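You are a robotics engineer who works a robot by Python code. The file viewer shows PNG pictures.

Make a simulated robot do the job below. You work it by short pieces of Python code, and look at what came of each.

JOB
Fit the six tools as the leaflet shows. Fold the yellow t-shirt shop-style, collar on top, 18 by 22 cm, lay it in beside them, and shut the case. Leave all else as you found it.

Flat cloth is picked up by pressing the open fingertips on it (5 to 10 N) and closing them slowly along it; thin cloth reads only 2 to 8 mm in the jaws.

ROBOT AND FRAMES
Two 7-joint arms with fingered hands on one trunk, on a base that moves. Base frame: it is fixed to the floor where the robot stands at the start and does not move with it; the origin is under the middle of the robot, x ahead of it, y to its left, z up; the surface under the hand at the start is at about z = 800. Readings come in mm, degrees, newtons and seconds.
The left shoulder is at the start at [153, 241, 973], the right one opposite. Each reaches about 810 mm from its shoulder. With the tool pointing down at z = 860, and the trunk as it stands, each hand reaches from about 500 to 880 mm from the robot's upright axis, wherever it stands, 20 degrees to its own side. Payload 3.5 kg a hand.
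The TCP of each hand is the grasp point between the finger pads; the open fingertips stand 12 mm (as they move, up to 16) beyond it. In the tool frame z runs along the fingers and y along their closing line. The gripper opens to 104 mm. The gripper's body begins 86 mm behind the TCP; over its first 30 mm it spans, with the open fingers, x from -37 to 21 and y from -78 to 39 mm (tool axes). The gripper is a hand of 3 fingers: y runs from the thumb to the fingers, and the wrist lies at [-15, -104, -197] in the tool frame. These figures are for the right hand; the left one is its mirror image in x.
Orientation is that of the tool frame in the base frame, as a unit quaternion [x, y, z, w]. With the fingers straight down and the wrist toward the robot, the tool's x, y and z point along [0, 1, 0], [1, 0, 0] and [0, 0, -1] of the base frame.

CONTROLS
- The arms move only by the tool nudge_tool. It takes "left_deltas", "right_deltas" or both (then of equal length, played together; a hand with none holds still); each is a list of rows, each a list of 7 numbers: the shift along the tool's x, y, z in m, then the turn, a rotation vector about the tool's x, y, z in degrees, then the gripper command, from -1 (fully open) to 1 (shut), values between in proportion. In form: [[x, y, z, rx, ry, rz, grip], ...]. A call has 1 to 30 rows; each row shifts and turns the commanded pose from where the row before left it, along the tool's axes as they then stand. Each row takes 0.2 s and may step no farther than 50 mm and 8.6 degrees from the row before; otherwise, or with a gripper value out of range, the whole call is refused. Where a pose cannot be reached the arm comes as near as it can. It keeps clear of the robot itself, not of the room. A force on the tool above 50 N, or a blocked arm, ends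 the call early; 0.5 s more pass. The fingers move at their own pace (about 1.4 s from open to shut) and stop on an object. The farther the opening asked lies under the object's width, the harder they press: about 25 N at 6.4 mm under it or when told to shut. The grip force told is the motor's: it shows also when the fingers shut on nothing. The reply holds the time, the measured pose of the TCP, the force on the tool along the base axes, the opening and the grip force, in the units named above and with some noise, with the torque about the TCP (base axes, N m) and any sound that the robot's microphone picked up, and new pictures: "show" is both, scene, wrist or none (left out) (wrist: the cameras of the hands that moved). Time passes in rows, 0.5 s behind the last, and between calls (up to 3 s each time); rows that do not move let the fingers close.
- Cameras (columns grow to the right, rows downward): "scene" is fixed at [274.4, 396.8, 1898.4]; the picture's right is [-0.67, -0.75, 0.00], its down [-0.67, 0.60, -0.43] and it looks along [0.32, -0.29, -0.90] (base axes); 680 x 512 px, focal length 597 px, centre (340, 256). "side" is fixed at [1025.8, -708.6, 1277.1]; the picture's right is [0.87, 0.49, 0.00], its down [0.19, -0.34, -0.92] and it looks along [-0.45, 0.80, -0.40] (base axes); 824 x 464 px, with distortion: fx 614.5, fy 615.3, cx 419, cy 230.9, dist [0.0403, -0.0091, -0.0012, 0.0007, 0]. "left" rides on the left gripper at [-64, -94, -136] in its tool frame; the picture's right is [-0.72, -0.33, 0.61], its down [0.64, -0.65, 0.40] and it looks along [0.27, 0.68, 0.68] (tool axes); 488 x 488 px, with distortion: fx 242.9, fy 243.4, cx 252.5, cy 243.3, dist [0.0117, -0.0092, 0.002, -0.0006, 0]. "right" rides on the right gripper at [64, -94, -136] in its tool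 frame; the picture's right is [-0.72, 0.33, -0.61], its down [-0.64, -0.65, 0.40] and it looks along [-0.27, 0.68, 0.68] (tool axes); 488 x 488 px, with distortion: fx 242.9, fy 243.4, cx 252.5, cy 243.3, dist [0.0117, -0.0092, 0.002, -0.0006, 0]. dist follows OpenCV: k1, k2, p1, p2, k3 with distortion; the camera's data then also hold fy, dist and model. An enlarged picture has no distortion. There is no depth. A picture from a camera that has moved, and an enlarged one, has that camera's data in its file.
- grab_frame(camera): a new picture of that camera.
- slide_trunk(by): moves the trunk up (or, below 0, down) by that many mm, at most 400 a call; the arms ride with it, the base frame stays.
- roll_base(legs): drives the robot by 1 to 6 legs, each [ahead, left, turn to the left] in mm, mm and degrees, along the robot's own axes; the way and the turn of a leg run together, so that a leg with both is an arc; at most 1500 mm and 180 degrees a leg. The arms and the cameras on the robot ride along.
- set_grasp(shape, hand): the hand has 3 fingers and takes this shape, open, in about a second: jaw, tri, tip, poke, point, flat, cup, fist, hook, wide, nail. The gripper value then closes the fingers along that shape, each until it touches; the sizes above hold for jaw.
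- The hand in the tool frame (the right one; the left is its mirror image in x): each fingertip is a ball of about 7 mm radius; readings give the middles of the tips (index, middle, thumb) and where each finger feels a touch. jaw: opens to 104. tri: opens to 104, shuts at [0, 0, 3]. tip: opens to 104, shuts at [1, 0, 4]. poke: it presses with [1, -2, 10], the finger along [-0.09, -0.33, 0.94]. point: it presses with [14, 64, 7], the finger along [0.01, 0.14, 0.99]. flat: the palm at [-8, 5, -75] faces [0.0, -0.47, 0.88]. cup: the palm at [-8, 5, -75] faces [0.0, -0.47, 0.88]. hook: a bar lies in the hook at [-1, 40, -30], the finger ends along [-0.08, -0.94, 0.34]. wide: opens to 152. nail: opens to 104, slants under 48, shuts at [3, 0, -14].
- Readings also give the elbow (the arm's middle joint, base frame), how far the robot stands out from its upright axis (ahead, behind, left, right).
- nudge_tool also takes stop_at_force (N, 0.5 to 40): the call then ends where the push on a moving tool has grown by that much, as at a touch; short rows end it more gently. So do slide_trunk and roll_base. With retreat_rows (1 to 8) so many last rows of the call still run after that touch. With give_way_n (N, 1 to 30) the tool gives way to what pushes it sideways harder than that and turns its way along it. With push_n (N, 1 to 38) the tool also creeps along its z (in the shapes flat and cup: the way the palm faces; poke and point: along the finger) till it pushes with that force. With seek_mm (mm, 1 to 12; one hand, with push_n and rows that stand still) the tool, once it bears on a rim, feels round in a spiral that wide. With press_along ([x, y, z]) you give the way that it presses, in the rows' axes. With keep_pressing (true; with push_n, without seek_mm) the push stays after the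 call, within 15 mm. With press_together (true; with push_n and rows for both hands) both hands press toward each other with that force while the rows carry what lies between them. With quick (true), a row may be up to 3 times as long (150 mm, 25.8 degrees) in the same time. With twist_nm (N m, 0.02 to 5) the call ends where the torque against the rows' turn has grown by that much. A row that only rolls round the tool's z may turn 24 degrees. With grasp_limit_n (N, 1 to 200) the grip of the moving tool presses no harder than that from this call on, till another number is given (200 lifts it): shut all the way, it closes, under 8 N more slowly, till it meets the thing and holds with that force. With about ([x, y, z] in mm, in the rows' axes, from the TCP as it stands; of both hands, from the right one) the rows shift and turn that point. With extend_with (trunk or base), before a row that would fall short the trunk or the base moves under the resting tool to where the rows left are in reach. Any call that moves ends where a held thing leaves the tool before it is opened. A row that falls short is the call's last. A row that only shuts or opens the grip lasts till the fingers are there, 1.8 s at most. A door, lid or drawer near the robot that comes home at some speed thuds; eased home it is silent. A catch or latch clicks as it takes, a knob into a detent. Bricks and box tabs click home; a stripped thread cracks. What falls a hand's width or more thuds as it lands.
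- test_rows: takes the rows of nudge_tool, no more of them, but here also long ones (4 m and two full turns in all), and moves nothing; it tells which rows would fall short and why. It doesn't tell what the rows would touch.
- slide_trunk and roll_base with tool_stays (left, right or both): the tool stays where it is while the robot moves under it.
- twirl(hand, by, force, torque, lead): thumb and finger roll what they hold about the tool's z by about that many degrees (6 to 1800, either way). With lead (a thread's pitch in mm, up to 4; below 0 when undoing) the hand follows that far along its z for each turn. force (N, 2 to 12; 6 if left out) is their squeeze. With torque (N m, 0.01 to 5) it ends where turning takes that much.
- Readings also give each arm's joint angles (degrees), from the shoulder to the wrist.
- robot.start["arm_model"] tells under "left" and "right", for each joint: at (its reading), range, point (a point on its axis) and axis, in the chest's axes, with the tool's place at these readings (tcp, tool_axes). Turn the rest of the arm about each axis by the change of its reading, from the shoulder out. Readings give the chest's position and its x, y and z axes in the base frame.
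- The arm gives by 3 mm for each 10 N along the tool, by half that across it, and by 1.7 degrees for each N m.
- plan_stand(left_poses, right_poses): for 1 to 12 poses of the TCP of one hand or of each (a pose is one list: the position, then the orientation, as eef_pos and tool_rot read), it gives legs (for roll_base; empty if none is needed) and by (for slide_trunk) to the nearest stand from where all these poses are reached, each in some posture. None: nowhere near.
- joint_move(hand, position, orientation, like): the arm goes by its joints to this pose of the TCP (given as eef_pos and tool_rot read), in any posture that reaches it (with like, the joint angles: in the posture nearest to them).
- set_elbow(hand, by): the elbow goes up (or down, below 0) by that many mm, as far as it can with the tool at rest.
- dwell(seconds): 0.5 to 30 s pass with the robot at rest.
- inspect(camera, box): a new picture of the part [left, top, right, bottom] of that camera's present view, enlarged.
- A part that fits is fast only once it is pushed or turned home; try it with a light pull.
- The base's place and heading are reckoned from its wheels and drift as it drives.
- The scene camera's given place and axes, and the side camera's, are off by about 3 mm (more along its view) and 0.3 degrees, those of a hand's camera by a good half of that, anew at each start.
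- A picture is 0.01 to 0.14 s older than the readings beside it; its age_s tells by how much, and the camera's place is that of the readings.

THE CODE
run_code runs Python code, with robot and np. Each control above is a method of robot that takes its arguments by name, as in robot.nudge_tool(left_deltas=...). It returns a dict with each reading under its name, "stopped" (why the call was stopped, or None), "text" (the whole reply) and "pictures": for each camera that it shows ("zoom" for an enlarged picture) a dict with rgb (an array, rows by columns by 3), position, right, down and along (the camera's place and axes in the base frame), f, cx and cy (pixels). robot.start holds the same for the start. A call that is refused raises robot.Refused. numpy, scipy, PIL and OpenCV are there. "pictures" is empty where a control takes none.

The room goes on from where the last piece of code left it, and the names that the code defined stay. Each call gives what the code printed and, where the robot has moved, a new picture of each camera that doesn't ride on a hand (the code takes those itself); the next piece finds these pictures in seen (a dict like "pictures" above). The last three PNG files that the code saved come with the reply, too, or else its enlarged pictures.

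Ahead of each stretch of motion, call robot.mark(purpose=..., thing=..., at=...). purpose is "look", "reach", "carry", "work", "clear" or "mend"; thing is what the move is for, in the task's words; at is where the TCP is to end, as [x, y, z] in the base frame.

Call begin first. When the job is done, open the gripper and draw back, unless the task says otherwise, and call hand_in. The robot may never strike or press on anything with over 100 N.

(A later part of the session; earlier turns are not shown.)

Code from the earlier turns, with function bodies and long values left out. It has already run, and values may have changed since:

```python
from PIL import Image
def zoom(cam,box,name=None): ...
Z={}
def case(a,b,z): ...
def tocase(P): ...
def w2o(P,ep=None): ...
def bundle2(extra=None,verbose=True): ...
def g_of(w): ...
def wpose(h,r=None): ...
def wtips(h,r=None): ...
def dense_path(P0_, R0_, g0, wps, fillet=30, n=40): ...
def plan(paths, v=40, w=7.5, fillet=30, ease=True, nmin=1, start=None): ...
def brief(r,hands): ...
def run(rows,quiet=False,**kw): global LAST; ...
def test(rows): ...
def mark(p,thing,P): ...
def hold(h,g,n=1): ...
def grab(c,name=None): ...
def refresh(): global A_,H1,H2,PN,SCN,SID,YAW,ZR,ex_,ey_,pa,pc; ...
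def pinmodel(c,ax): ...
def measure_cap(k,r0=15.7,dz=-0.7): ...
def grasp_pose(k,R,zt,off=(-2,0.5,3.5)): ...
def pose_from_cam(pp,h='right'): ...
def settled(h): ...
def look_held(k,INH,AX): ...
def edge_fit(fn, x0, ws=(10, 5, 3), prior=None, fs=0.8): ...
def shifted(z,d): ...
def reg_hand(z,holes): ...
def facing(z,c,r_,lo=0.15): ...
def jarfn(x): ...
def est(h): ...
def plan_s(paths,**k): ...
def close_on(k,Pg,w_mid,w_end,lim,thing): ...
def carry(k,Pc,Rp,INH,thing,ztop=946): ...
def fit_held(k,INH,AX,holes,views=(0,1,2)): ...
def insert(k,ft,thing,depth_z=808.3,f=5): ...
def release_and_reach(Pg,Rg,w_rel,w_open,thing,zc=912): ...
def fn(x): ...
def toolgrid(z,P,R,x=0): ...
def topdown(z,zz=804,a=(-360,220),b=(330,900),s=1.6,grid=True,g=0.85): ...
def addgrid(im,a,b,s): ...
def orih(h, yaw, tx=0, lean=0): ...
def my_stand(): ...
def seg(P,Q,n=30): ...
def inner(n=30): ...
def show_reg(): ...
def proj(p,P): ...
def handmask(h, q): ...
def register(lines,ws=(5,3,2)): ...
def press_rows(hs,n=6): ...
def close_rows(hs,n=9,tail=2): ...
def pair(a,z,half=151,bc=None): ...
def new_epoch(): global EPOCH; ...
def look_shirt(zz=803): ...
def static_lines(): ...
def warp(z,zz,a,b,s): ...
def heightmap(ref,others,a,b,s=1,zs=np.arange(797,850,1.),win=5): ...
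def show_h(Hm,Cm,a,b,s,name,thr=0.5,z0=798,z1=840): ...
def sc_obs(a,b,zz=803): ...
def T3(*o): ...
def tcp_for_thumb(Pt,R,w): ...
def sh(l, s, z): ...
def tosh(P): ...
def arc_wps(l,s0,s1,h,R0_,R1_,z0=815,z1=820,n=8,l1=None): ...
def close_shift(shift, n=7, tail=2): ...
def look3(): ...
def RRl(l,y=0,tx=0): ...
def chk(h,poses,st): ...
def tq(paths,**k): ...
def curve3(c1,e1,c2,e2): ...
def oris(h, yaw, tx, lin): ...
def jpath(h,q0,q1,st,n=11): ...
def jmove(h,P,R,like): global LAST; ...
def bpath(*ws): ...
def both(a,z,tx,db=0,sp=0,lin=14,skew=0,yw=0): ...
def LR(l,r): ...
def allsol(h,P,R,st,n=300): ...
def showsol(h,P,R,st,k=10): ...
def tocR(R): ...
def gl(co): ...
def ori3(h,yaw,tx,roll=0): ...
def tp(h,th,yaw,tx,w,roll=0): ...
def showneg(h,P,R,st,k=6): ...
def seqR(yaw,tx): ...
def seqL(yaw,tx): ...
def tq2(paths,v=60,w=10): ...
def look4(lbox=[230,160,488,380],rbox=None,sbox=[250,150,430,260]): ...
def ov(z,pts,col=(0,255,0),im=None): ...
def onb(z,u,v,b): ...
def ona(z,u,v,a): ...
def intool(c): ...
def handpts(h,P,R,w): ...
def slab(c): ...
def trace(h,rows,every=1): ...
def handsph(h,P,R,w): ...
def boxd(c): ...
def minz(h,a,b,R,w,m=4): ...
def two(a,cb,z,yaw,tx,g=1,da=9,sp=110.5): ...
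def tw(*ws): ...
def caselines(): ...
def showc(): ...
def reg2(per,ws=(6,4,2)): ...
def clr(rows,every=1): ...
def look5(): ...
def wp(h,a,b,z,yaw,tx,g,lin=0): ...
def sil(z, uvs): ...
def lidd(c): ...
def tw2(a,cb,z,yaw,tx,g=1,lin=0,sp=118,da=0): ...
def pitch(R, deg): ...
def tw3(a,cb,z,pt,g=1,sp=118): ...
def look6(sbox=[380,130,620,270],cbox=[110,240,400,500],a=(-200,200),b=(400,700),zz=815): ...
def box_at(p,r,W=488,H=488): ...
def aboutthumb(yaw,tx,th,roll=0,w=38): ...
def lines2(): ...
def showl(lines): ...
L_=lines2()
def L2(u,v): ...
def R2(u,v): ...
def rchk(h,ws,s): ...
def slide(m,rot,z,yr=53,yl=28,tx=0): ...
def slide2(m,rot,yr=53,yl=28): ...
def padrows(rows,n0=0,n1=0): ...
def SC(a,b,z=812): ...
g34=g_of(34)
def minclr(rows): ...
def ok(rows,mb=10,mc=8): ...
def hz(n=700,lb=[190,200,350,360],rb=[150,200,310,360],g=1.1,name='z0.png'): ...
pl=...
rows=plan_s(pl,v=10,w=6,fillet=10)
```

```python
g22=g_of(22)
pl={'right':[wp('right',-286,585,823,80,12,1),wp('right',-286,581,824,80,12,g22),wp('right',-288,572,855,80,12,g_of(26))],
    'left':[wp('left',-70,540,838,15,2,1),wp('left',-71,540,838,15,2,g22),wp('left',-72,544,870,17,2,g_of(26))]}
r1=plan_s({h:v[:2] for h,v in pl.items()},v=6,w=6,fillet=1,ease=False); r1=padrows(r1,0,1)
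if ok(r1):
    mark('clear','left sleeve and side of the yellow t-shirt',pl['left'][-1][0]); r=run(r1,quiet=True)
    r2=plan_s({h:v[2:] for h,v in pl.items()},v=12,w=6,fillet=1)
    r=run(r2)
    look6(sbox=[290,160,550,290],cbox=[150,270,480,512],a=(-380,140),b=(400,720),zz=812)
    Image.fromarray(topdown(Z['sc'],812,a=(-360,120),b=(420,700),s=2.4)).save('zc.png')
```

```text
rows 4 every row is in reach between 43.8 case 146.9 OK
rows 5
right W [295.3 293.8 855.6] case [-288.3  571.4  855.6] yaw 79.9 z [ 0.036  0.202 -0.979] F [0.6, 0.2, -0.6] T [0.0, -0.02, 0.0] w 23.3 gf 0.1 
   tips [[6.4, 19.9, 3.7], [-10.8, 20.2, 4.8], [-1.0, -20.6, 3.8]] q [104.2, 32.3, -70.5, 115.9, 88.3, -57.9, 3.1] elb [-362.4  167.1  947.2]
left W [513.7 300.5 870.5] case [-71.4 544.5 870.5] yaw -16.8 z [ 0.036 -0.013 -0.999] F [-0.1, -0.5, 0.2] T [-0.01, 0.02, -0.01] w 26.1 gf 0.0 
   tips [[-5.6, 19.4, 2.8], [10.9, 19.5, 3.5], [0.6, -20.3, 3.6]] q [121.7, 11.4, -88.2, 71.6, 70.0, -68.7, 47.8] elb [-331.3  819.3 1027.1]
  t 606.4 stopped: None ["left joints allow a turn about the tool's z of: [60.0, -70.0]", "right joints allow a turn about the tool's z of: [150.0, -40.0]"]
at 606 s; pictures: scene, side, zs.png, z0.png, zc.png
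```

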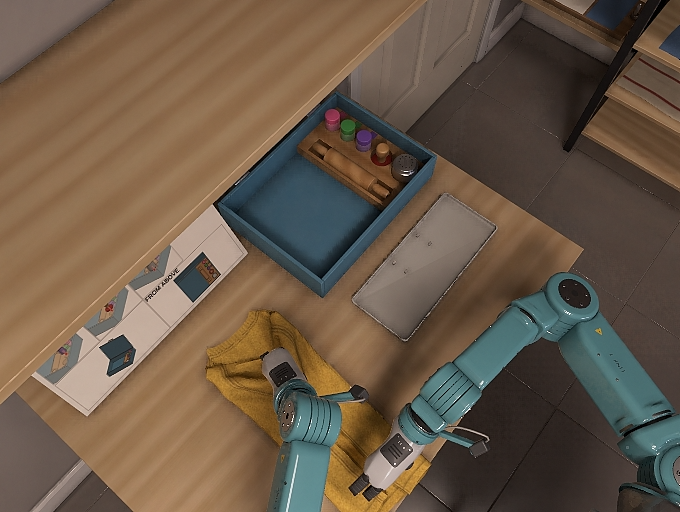

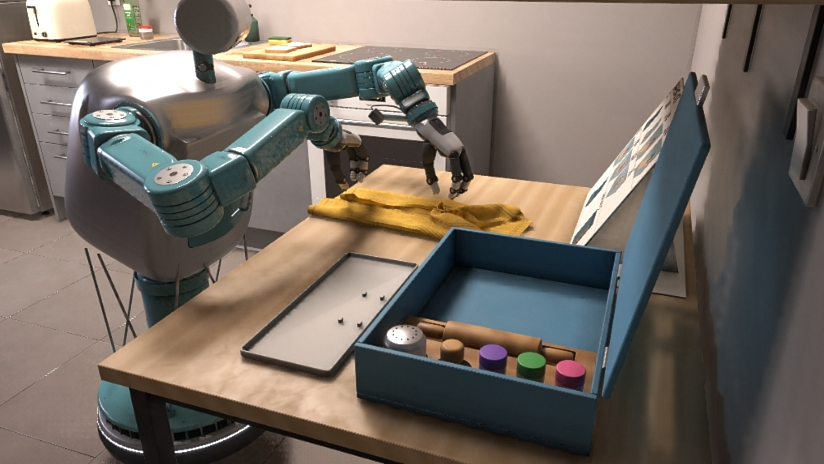

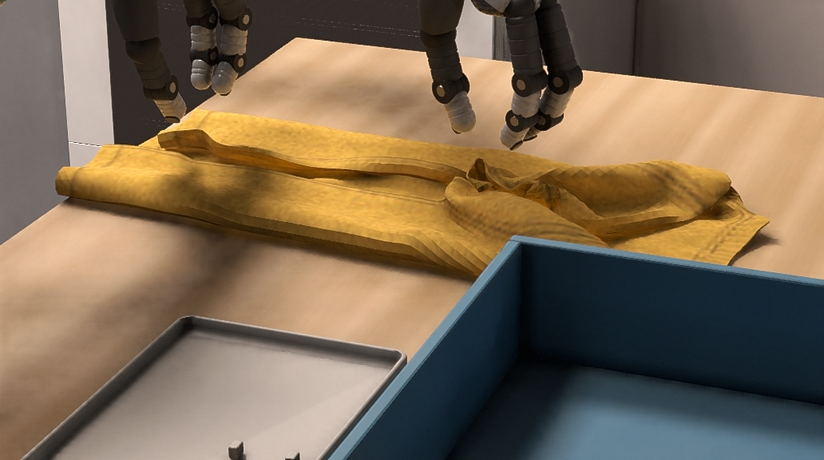

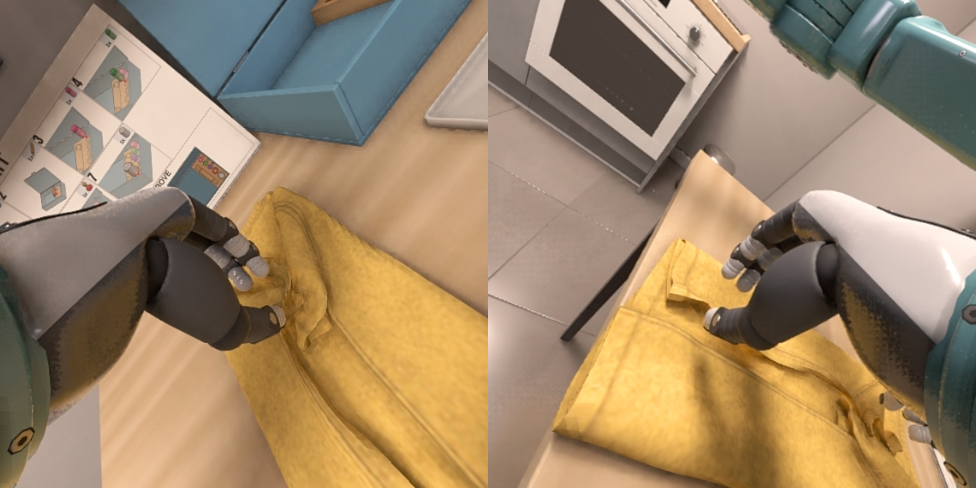

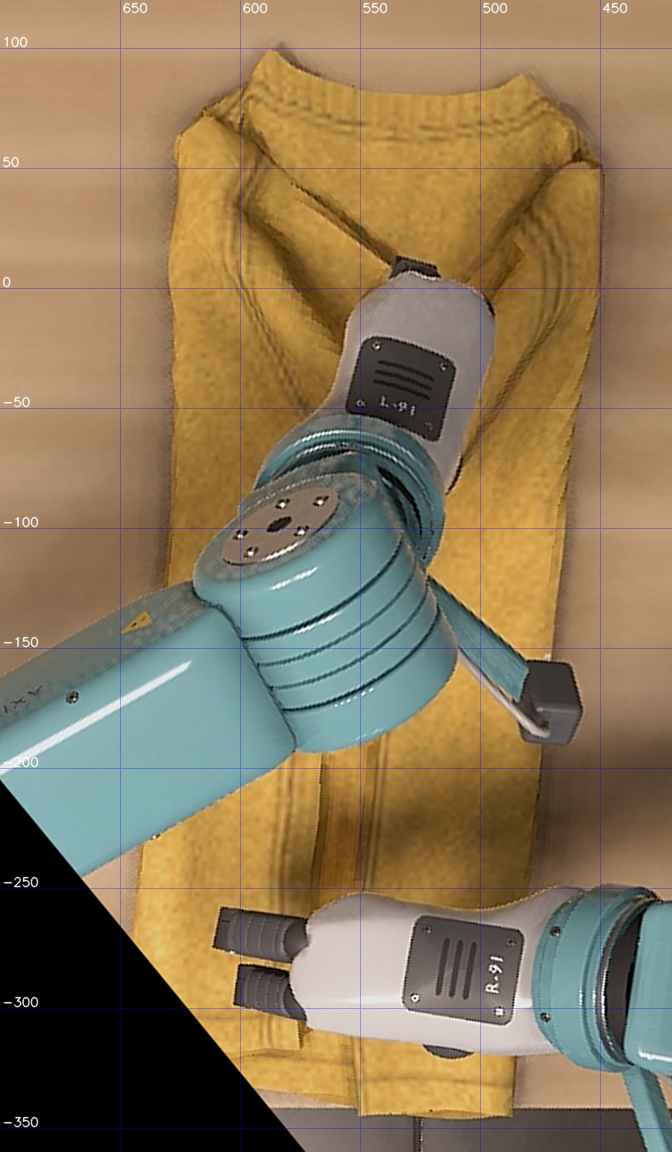

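```python
g40=g_of(40)
pl={'right':[wp('right',-270,470,885,62,5,g34),wp('right',-150,440,890,32,0,g40),wp('right',-48,455,878,14,-5,g40)],
    'left':[wp('left',-65,590,885,17,0,g34),wp('left',-48,620,885,15,-3,g40),wp('left',-35,618,878,14,-5,g40)]}
rows=plan_s(pl,v=40,w=7.5)
print(my_stand())
for sa in (-700,-690,-680):
    print(sa,[rchk(h,ws,(sa,542,0))[1].round(1).tolist() for h,ws in {'right':[wp('right',56,462,816,12,-8,0)],'left':[wp('left',70,612,816,12,-8,0)]}.items()])
if ok(rows):
    mark('reach','shoulders of the yellow t-shirt',case(45,455,878)); r=run(rows)
    r=robot.roll_base(legs=[[92,0,0]]); LAST=r; new_epoch(); brief(r,['right','left'])
    grab('left');grab('right'); showl(lines2())
```

```text
(np.float64(-780.4), np.float64(542.1), np.float64(0.09818117068579468))
-700 [[0.0], [0.0]]
-690 [[0.0], [0.0]]
-680 [[0.0], [0.0]]
rows 11 every row is in reach between 35.5 case 74.9 OK
rows 11
right W [549.1 214.9 880.1] case [-49.6 454.5 880.1] yaw 13.5 z [-0.084 -0.022 -0.996] F [-0.5, 0.3, 0.2] T [0.01, -0.01, -0.01] w 37.7 gf 0.0 
   tips [[5.8, 27.2, 4.5], [-10.9, 26.4, 4.1], [0.1, -26.0, 3.4]] q [118.2, 17.3, -78.0, 63.5, 71.9, -78.1, 32.8] elb [-336.3  242.5 1014.4]
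left W [539.7 380.1 878. ] case [-33.5 619.1 878. ] yaw -14.2 z [-0.087  0.025 -0.996] F [-0.3, -0.4, -0.2] T [-0.03, 0.03, 0.02] w 39.9 gf 0.0 
   tips [[-6.1, 26.8, 4.1], [10.8, 27.0, 4.7], [-0.7, -28.3, 3.4]] q [121.6, 11.3, -84.8, 53.5, 77.9, -73.5, 29.5] elb [-331.3  819.3 1027.1]
  t 609.1 stopped: None ["left joints allow a turn about the tool's z of: [40.0, -50.0]", "right joints allow a turn about the tool's z of: [60.0, -50.0]"]
right W [638.6 228.2 878.5] case [ 40.8 453.8 878.5] yaw 13.5 z [-0.08  -0.021 -0.997] F [0.3, -0.5, -0.4] T [0.01, 0.04, 0.01] w 37.7 gf 0.1 
   tips [[5.8, 27.2, 4.5], [-10.9, 26.4, 4.1], [0.1, -26.0, 3.4]] q [118.2, 17.5, -78.0, 63.9, 71.8, -78.0, 32.8] elb [-248.5  242.1 1013.9]
left W [628.3 392.6 877.8] case [ 55.9 617.9 877.8] yaw -14.0 z [-0.087  0.027 -0.996] F [-0.4, -0.3, 0.7] T [0.01, -0.01, -0.01] w 40.0 gf 0.0 
   tips [[-6.1, 26.8, 4.1], [10.8, 27.0, 4.7], [-0.7, -28.3, 3.4]] q [121.6, 11.3, -84.8, 53.5, 77.9, -73.5, 29.6] elb [-242.8  816.8 1027.1]
  t 610.5 stopped: None []
at 610 s; pictures: scene, side, c_left.png, c_right.png
```

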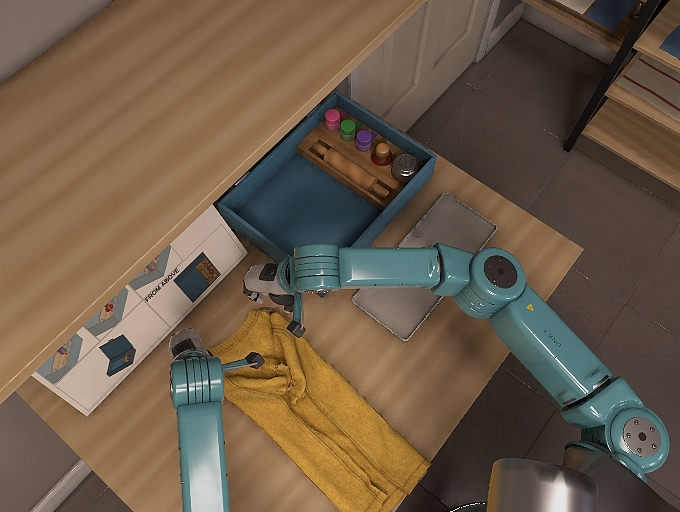

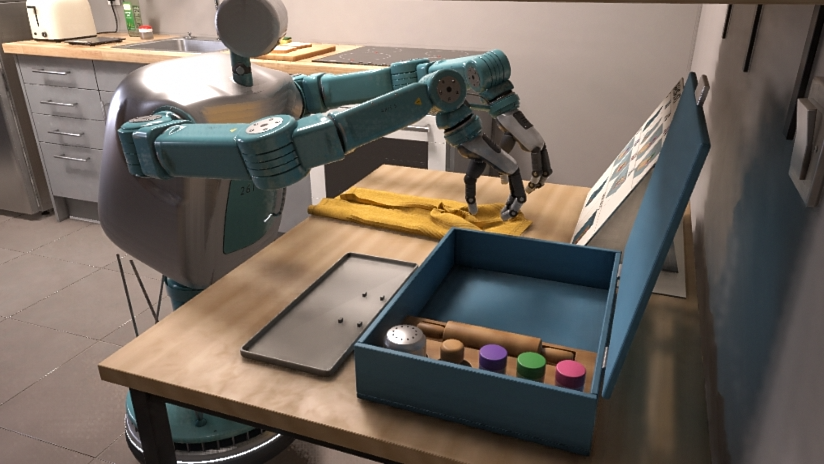

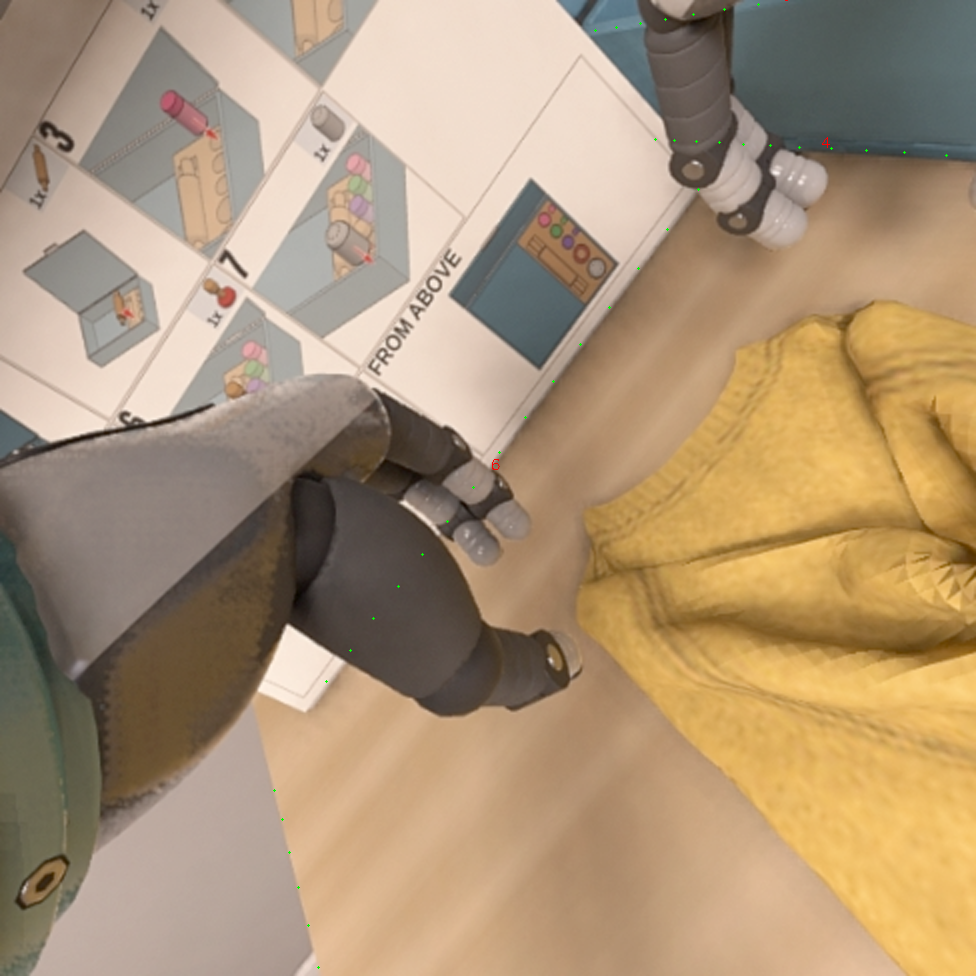

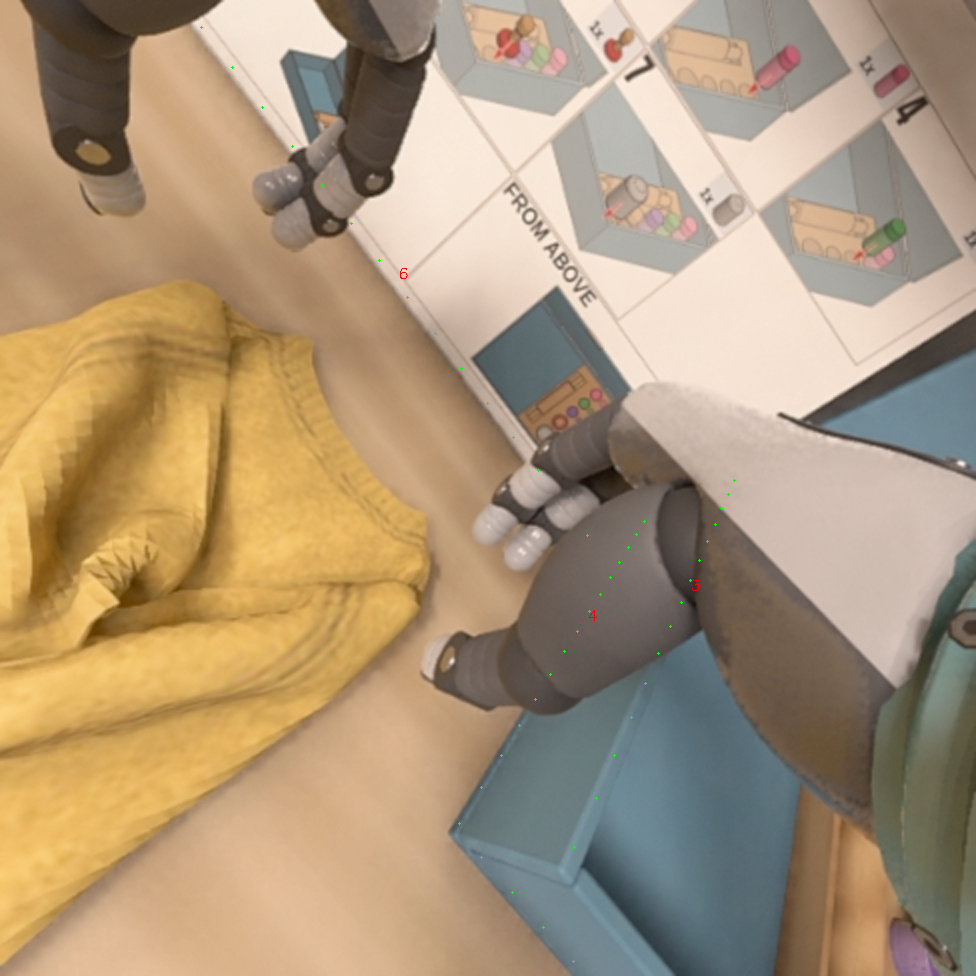

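```python
reg2({'left':[L_[2],seg(case(60,368.3,800.8),case(130,368.3,800.8)),L_[6]],'right':[seg(case(2,368.3,800.8),case(50,368.3,800.8)),seg(case(-0.2,290,800.8),case(-0.2,366,800.8)),L_[6]]},ws=(3,2,1.5)); print(my_stand())
look6(sbox=[290,160,550,290],cbox=[150,270,480,512],a=(-380,140),b=(400,720),zz=812)
Image.fromarray(topdown(Z['sc'],812,a=(-360,120),b=(420,700),s=2.4)).save('zc.png')
ims=[topdown(Z[c],806,a=(-20,120),b=(420,660),s=3.3,g=1.1) for c in ('l','r')]
Image.fromarray(np.vstack(ims)).save('z0.png')
hz(lb=[270,130,488,348],rb=[20,120,238,338],name='z1.png',n=800)
```

```text
{('left', 0): 7, ('left', 1): 27, ('left', 2): 13, ('right', 0): 5, ('right', 1): 28, ('right', 2): 22}
epoch 13 [14.33  9.13  0.56 -1.89] change [ 1.6  6.3 -6.2]
(np.float64(-690.0), np.float64(552.8), np.float64(-0.621428018561625))
at 610 s; pictures: zc.png, z0.png, z1.png
```

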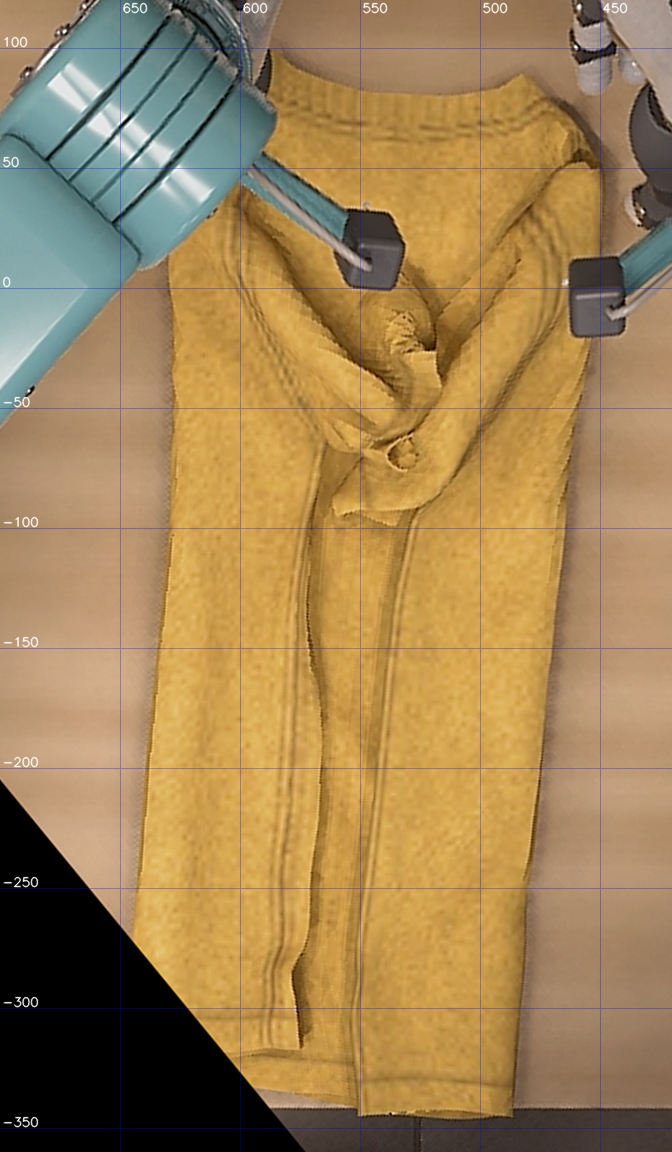

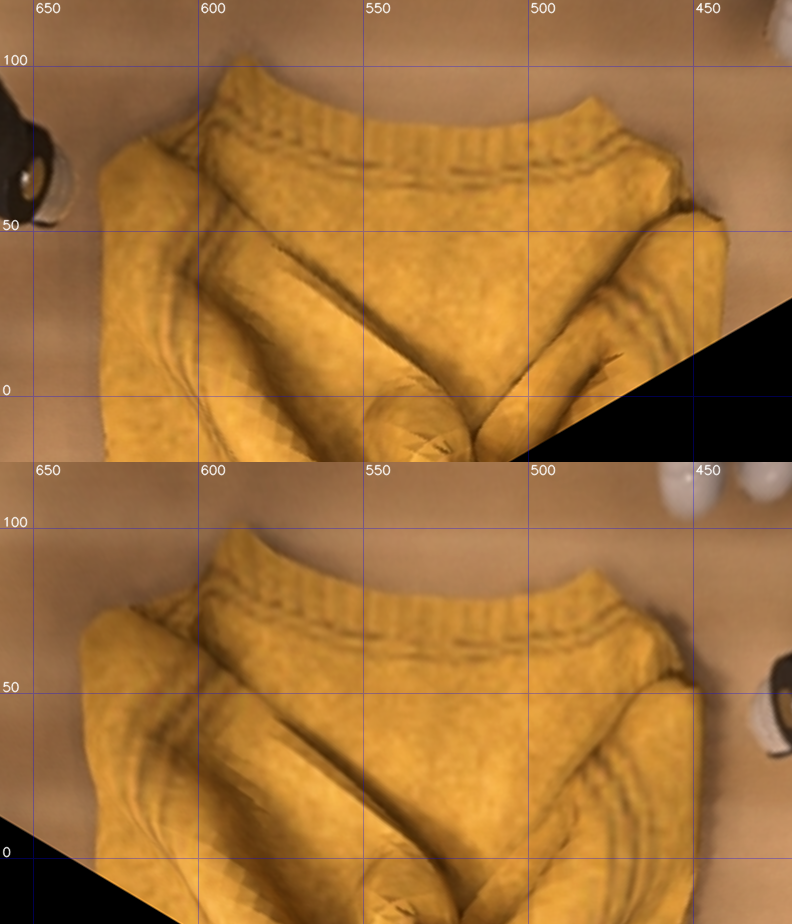

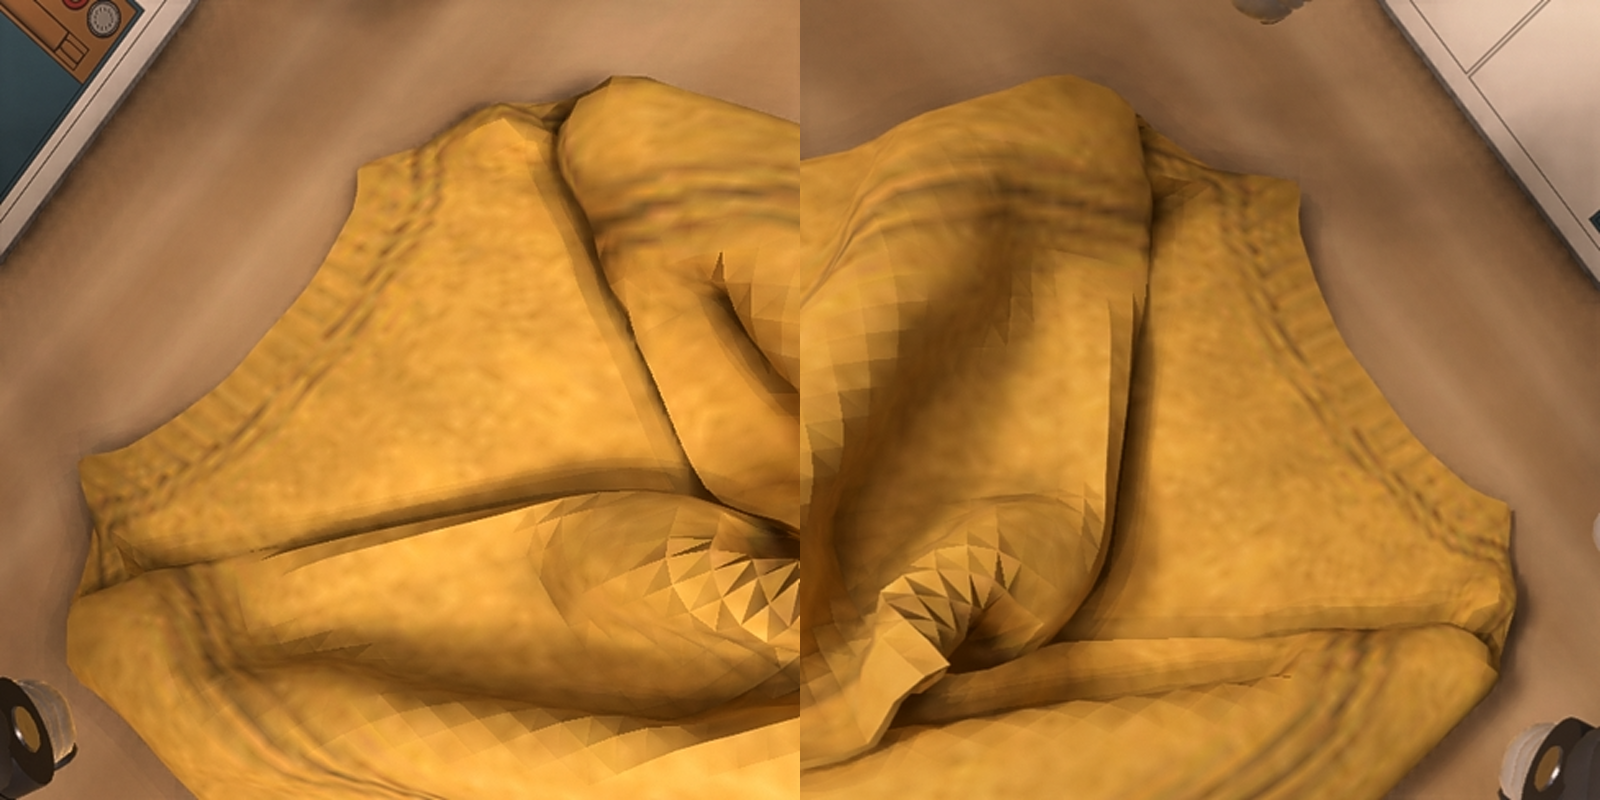

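```python
g44=g_of(44)
pl={'right':[wp('right',60,461,840,4,-6,g44,5),wp('right',62,463,817,2,-6,g44,6)],
    'left':[wp('left',74,613,840,12,-6,g44,5),wp('left',76,612,817,12,-6,g44,6)]}
rows=plan_s(pl,v=16,w=6,fillet=8)
for h in pl:
    P,R,_=pl[h][-1]; s=1 if h=='right' else -1
    print(h,[tocase(P+R@np.array(t_)).tolist() for t_ in [(6*s,29,4),(-11*s,29,4),(0,-30,3)]])
if ok(rows):
    mark('reach','shoulders of the yellow t-shirt',pl['right'][-1][0]); r=run(rows,quiet=True)
    r=run(press_rows(['right','left'],3),push_n=3)
    for h in('right','left'):
        P,R=est(h); print(h,tocase(P),[tocase(P+R@np.array(t_)).tolist() for t_ in r[h+'_fingertips']],r[h+'_ft_force'])
    hz(lb=[190,160,410,380],rb=[90,160,310,380]); zoom('side',[440,170,580,249],'zs.png')
```

```text
right [[90.2, 470.7, 810.7], [90.8, 453.8, 808.9], [31.9, 461.9, 817.2]]
left [[102.4, 599.5, 810.7], [105.9, 616.1, 808.9], [46.5, 618.3, 817.2]]
rows 6 every row is in reach between 28.8 case 54.3 OK
rows 3
right W [657.6 239.6 816.1] case [ 61.4 462.3 816.1] yaw 3.0 z [-0.106  0.095 -0.99 ] F [0.5, 0.4, 3.5] T [-0.01, -0.05, 0.0] w 44.7 gf 0.0 
   tips [[5.4, 28.7, 3.7], [-10.8, 28.9, 3.7], [-0.9, -30.1, 2.7]] q [111.4, 14.7, -78.3, 58.4, 67.3, -72.4, 43.0] elb [-240.   258.   976.6]
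left W [648.5 387.9 816.9] case [ 75.2 610.2 816.9] yaw -12.6 z [-0.115 -0.079 -0.99 ] F [0.4, -0.6, 3.8] T [0.03, -0.16, -0.03] w 43.7 gf 0.2 
   tips [[-6.2, 29.0, 3.9], [10.4, 28.8, 3.4], [-0.3, -29.9, 3.2]] q [113.9, 10.3, -83.1, 48.3, 76.9, -66.4, 29.6] elb [-233.4  813.9  988.4]
  t 613.3 stopped: None ['left_mean force: [0.25, -0.23, 2.06]', 'left_touch: [-, [16.1, 26.7, 12.1], -]', 'right_mean force: [0.16, 0.01, 1.78]', 'right_touch: [-, [-15.3, 26.4, 11.8], -]', "left joints allow a turn about the tool's z of: [30.0, -40.0]", "right joints allow a turn about the tool's z of: [50.0, -50.0]"]
right [ 62.4 462.2 815.9] [[90.3, 469.4, 809.8], [91.2, 453.3, 808.1], [32.3, 460.0, 816.2]] [0.5, 0.4, 3.5]
left [ 75.8 610.4 816.8] [[102.2, 597.7, 810.8], [105.5, 613.9, 809.6], [46.3, 616.3, 816.5]] [0.4, -0.6, 3.8]
at 613 s; pictures: scene, side, z0.png, zs.png
```

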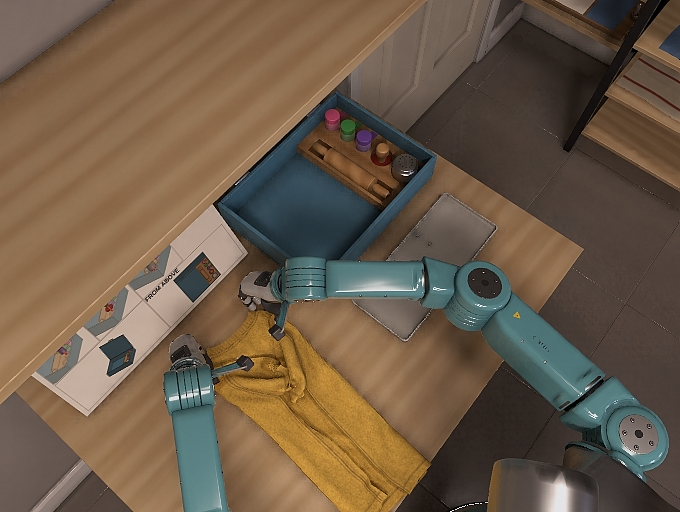

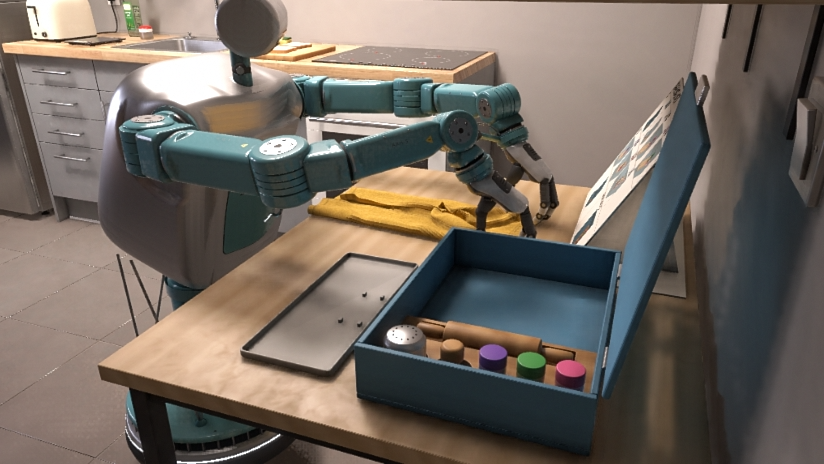

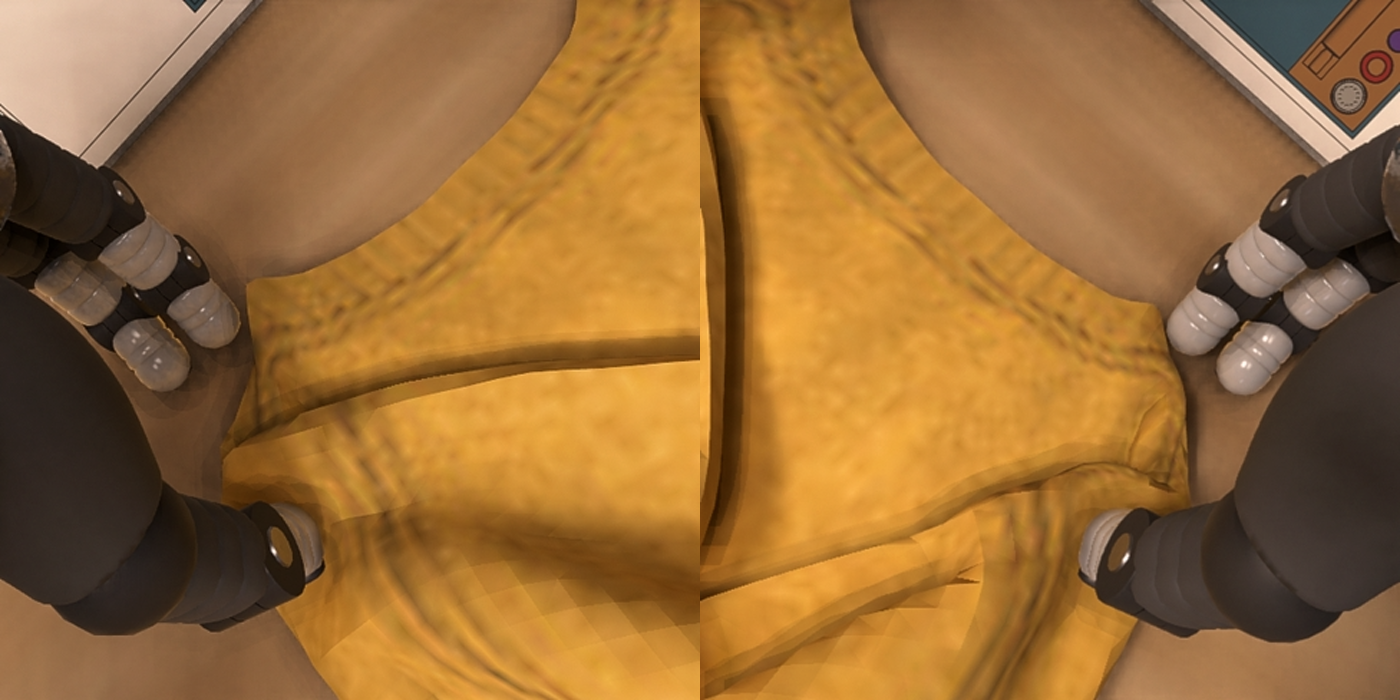

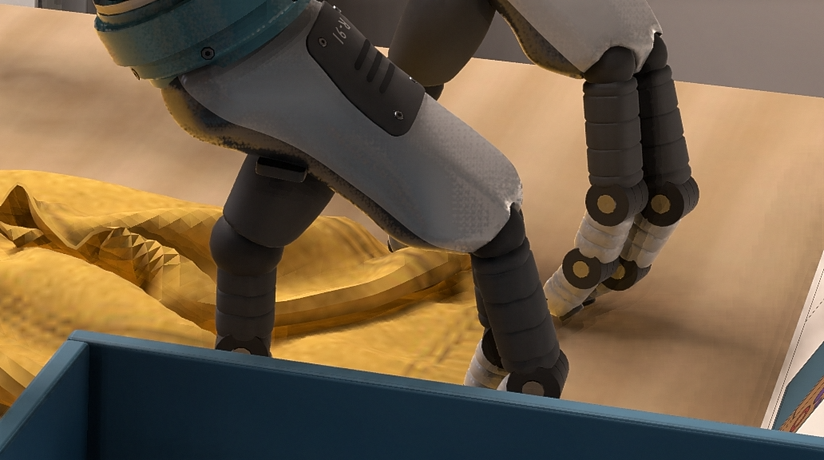

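```python
mark('work','fold the yellow t-shirt in half',case(50,463,845))
r=run(close_shift({'right':-7,'left':-7},n=8,tail=3),push_n=3,grasp_limit_n=15)
hz(lb=[190,160,410,380],rb=[90,160,310,380],name='z1.png')
def hf(s,z,tx,lin,yaw=7,sp=149.6,g=1,off=0):
    # s: travel along the strip toward me from the grip line
    m=np.array([62.,537.])-s*np.array([0.9968,-0.0798])+off*np.array([0.0798,0.9968]); d=sp/2*np.array([0.094,0.9956])
    return {'right':wp('right',*(m-d),z,yaw-5,tx,g,lin),'left':wp('left',*(m+d),z,yaw+5,tx,g,lin)}
if max(r['right_width'],r['left_width'])<16:
    rows=plan_s(tw(hf(8,843,-2,7)),v=10,w=5,fillet=3)
    if ok(rows): r=run(rows); hz(lb=[190,160,410,380],rb=[90,160,310,380]); zoom('side',[420,160,580,250],'zs.png')
```

```text
rows 11
right W [650.3 239.2 812.5] case [ 54.1 462.9 812.5] yaw 2.9 z [-0.108  0.097 -0.989] F [0.8, 1.0, 3.1] T [-0.01, -0.02, 0.01] w 3.2 gf 13.5 
   tips [[5.0, 4.8, 3.3], [-11.4, 6.9, 1.9], [0.1, -1.5, 1.1]] q [110.6, 16.2, -78.3, 62.1, 66.5, -73.0, 45.2] elb [-243.1  250.1  973.1]
left W [641.6 390.1 812.7] case [ 68.8 613.4 812.7] yaw -12.6 z [-0.12  -0.079 -0.99 ] F [0.7, -0.1, 3.8] T [-0.01, -0.01, 0.0] w 8.8 gf 14.9 
   tips [[-5.7, 11.3, 3.0], [10.4, 8.1, 2.7], [-0.5, -4.7, 0.6]] q [113.5, 12.3, -83.2, 52.6, 76.1, -66.8, 32.1] elb [-231.9  822.9  982.5]
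  t 619.4 stopped: None ['left_mean force: [0.03, 0.07, 2.49]', 'right_mean force: [0.44, -0.04, 1.93]', 'right_touch: [-, [-13.9, 3.2, 8.8], -]', "left joints allow a turn about the tool's z of: [40.0, -50.0]", "right joints allow a turn about the tool's z of: [50.0, -60.0]"]
rows 5 every row is in reach between 30.6 case 54.0 OK
rows 5
right W [646.3 237.6 831.7] case [ 49.9 462.  831.7] yaw 2.6 z [-0.051  0.117 -0.992] F [0.1, -0.2, -0.5] T [0.01, 0.03, -0.01] w 0.4 gf 9.8 
   tips [[5.7, 2.4, 3.4], [-11.2, 6.1, 2.9], [-0.6, -1.2, 0.6]] q [111.3, 19.4, -77.3, 69.3, 64.1, -73.4, 49.6] elb [-249.   233.1  974.5]
left W [635.8 388.7 833.7] case [ 62.8 612.9 833.7] yaw -12.6 z [-0.079 -0.098 -0.992] F [-0.5, 0.3, 0.5] T [0.03, 0.0, 0.0] w 6.3 gf 7.0 
   tips [[-5.9, 10.3, 3.9], [10.7, 8.5, 2.4], [0.2, -6.1, 1.8]] q [114.7, 15.8, -82.3, 59.9, 74.2, -67.1, 36.4] elb [-234.3  842.1  991.9]
  t 621.0 stopped: stopped in row 5 (right hand): the held thing left the tool; the commanded pose is now the measured one ["left joints allow a turn about the tool's z of: [50.0, -60.0]", "right joints allow a turn about the tool's z of: [60.0, -60.0]", 'stopped in row 5 (right hand): the held thing left the tool; the commanded pose is now the measured one']
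at 621 s; pictures: scene, side, z1.png, z0.png, zs.png
```

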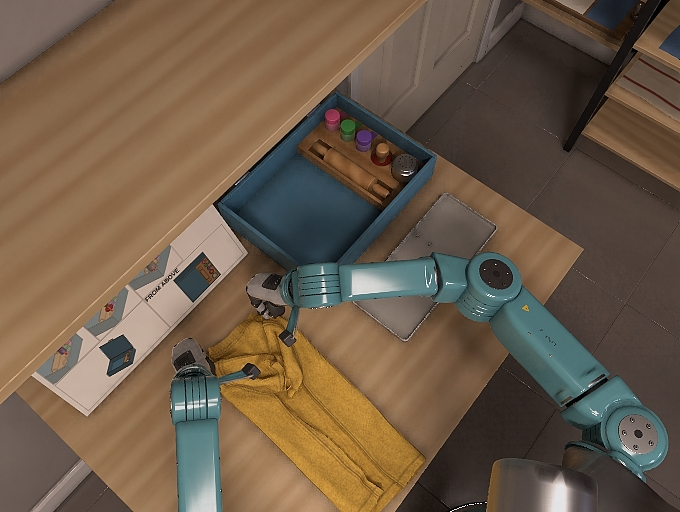

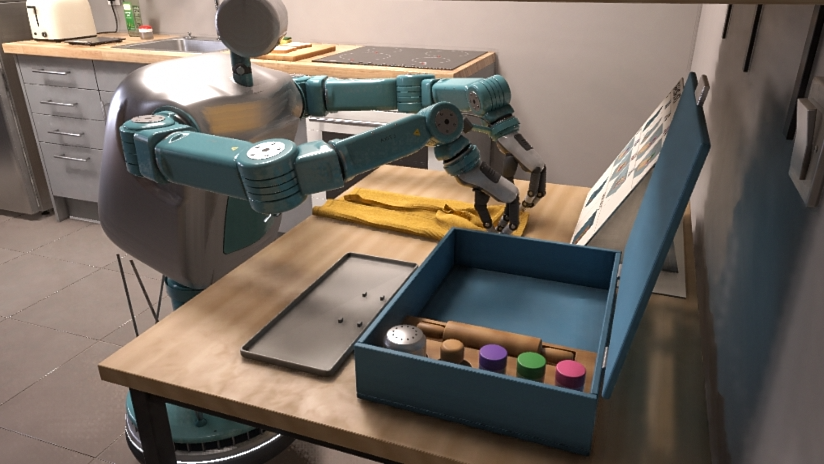

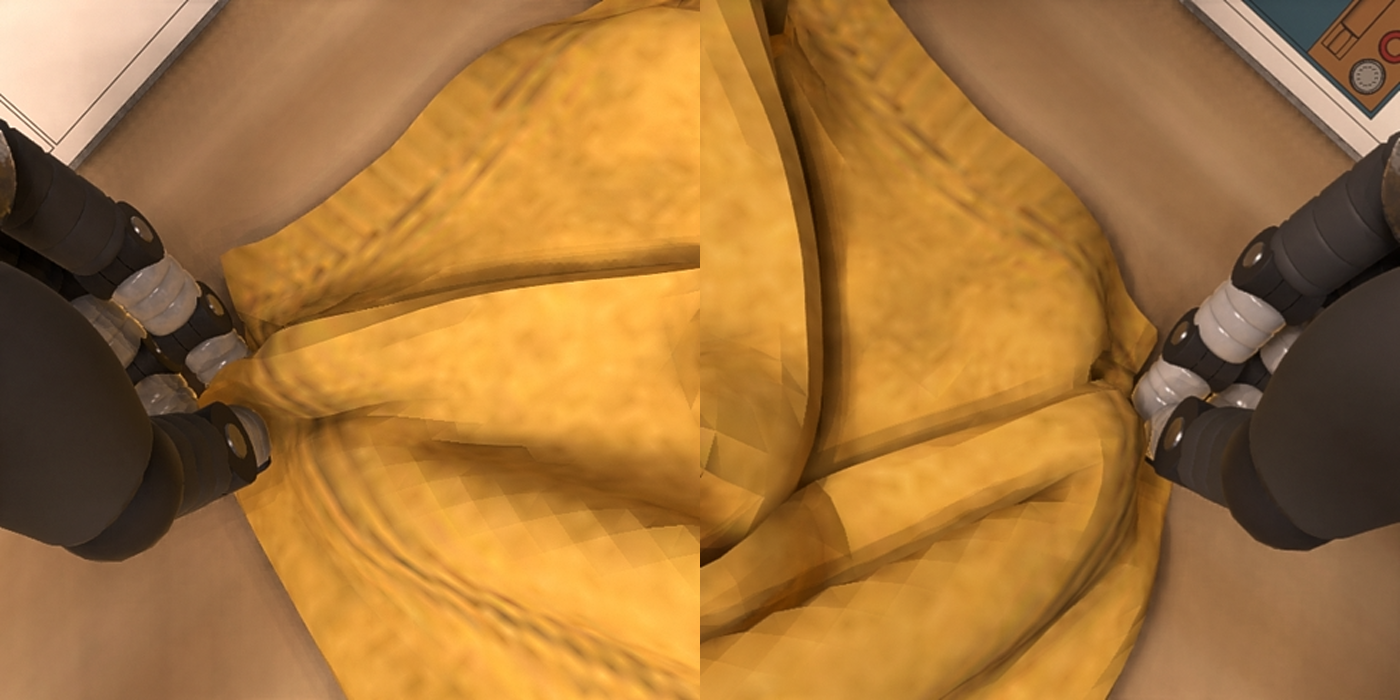

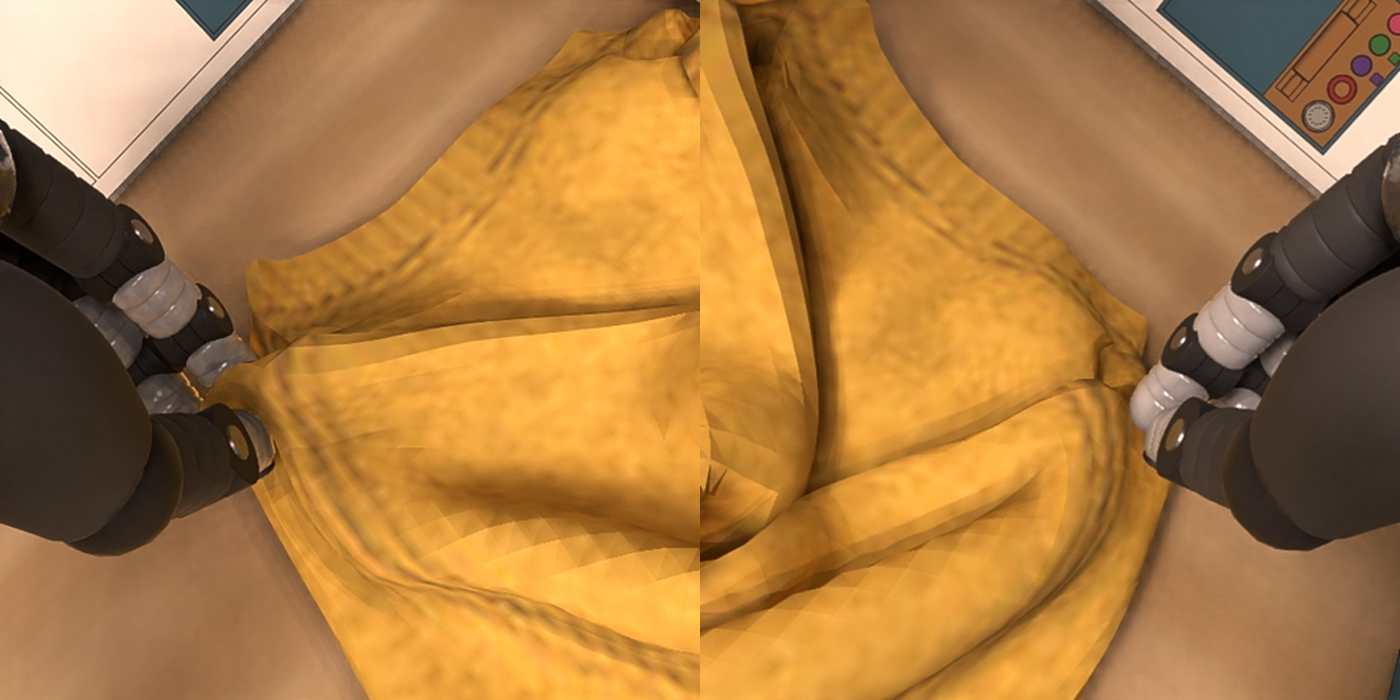

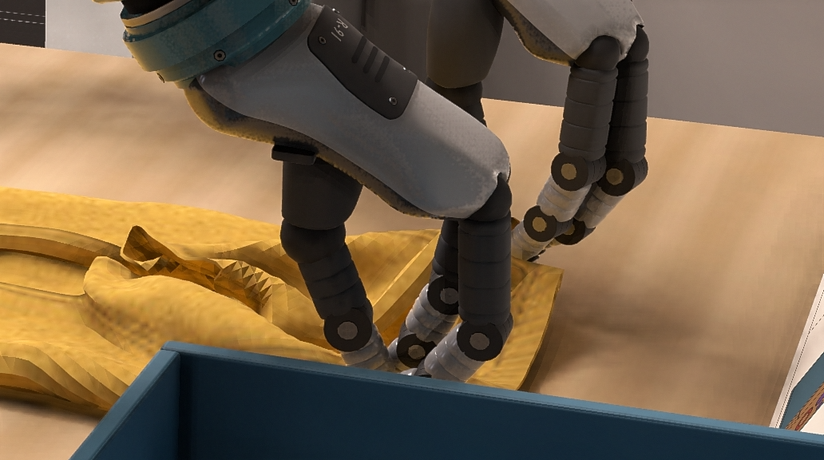

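```python
look6(sbox=[290,160,550,290],cbox=[150,270,480,512],a=(-380,140),b=(400,720),zz=812)
Image.fromarray(topdown(Z['sc'],812,a=(-360,120),b=(420,700),s=2.4)).save('zc.png')
ims=[topdown(Z[c],810,a=(-20,120),b=(420,660),s=3.3,g=1.1) for c in ('l','r')]
Image.fromarray(np.vstack(ims)).save('z0.png')
hz(lb=[330,100,470,240],rb=[150,220,290,360],name='z1.png',n=800)
```

```text
at 621 s; pictures: zc.png, z0.png, z1.png
```

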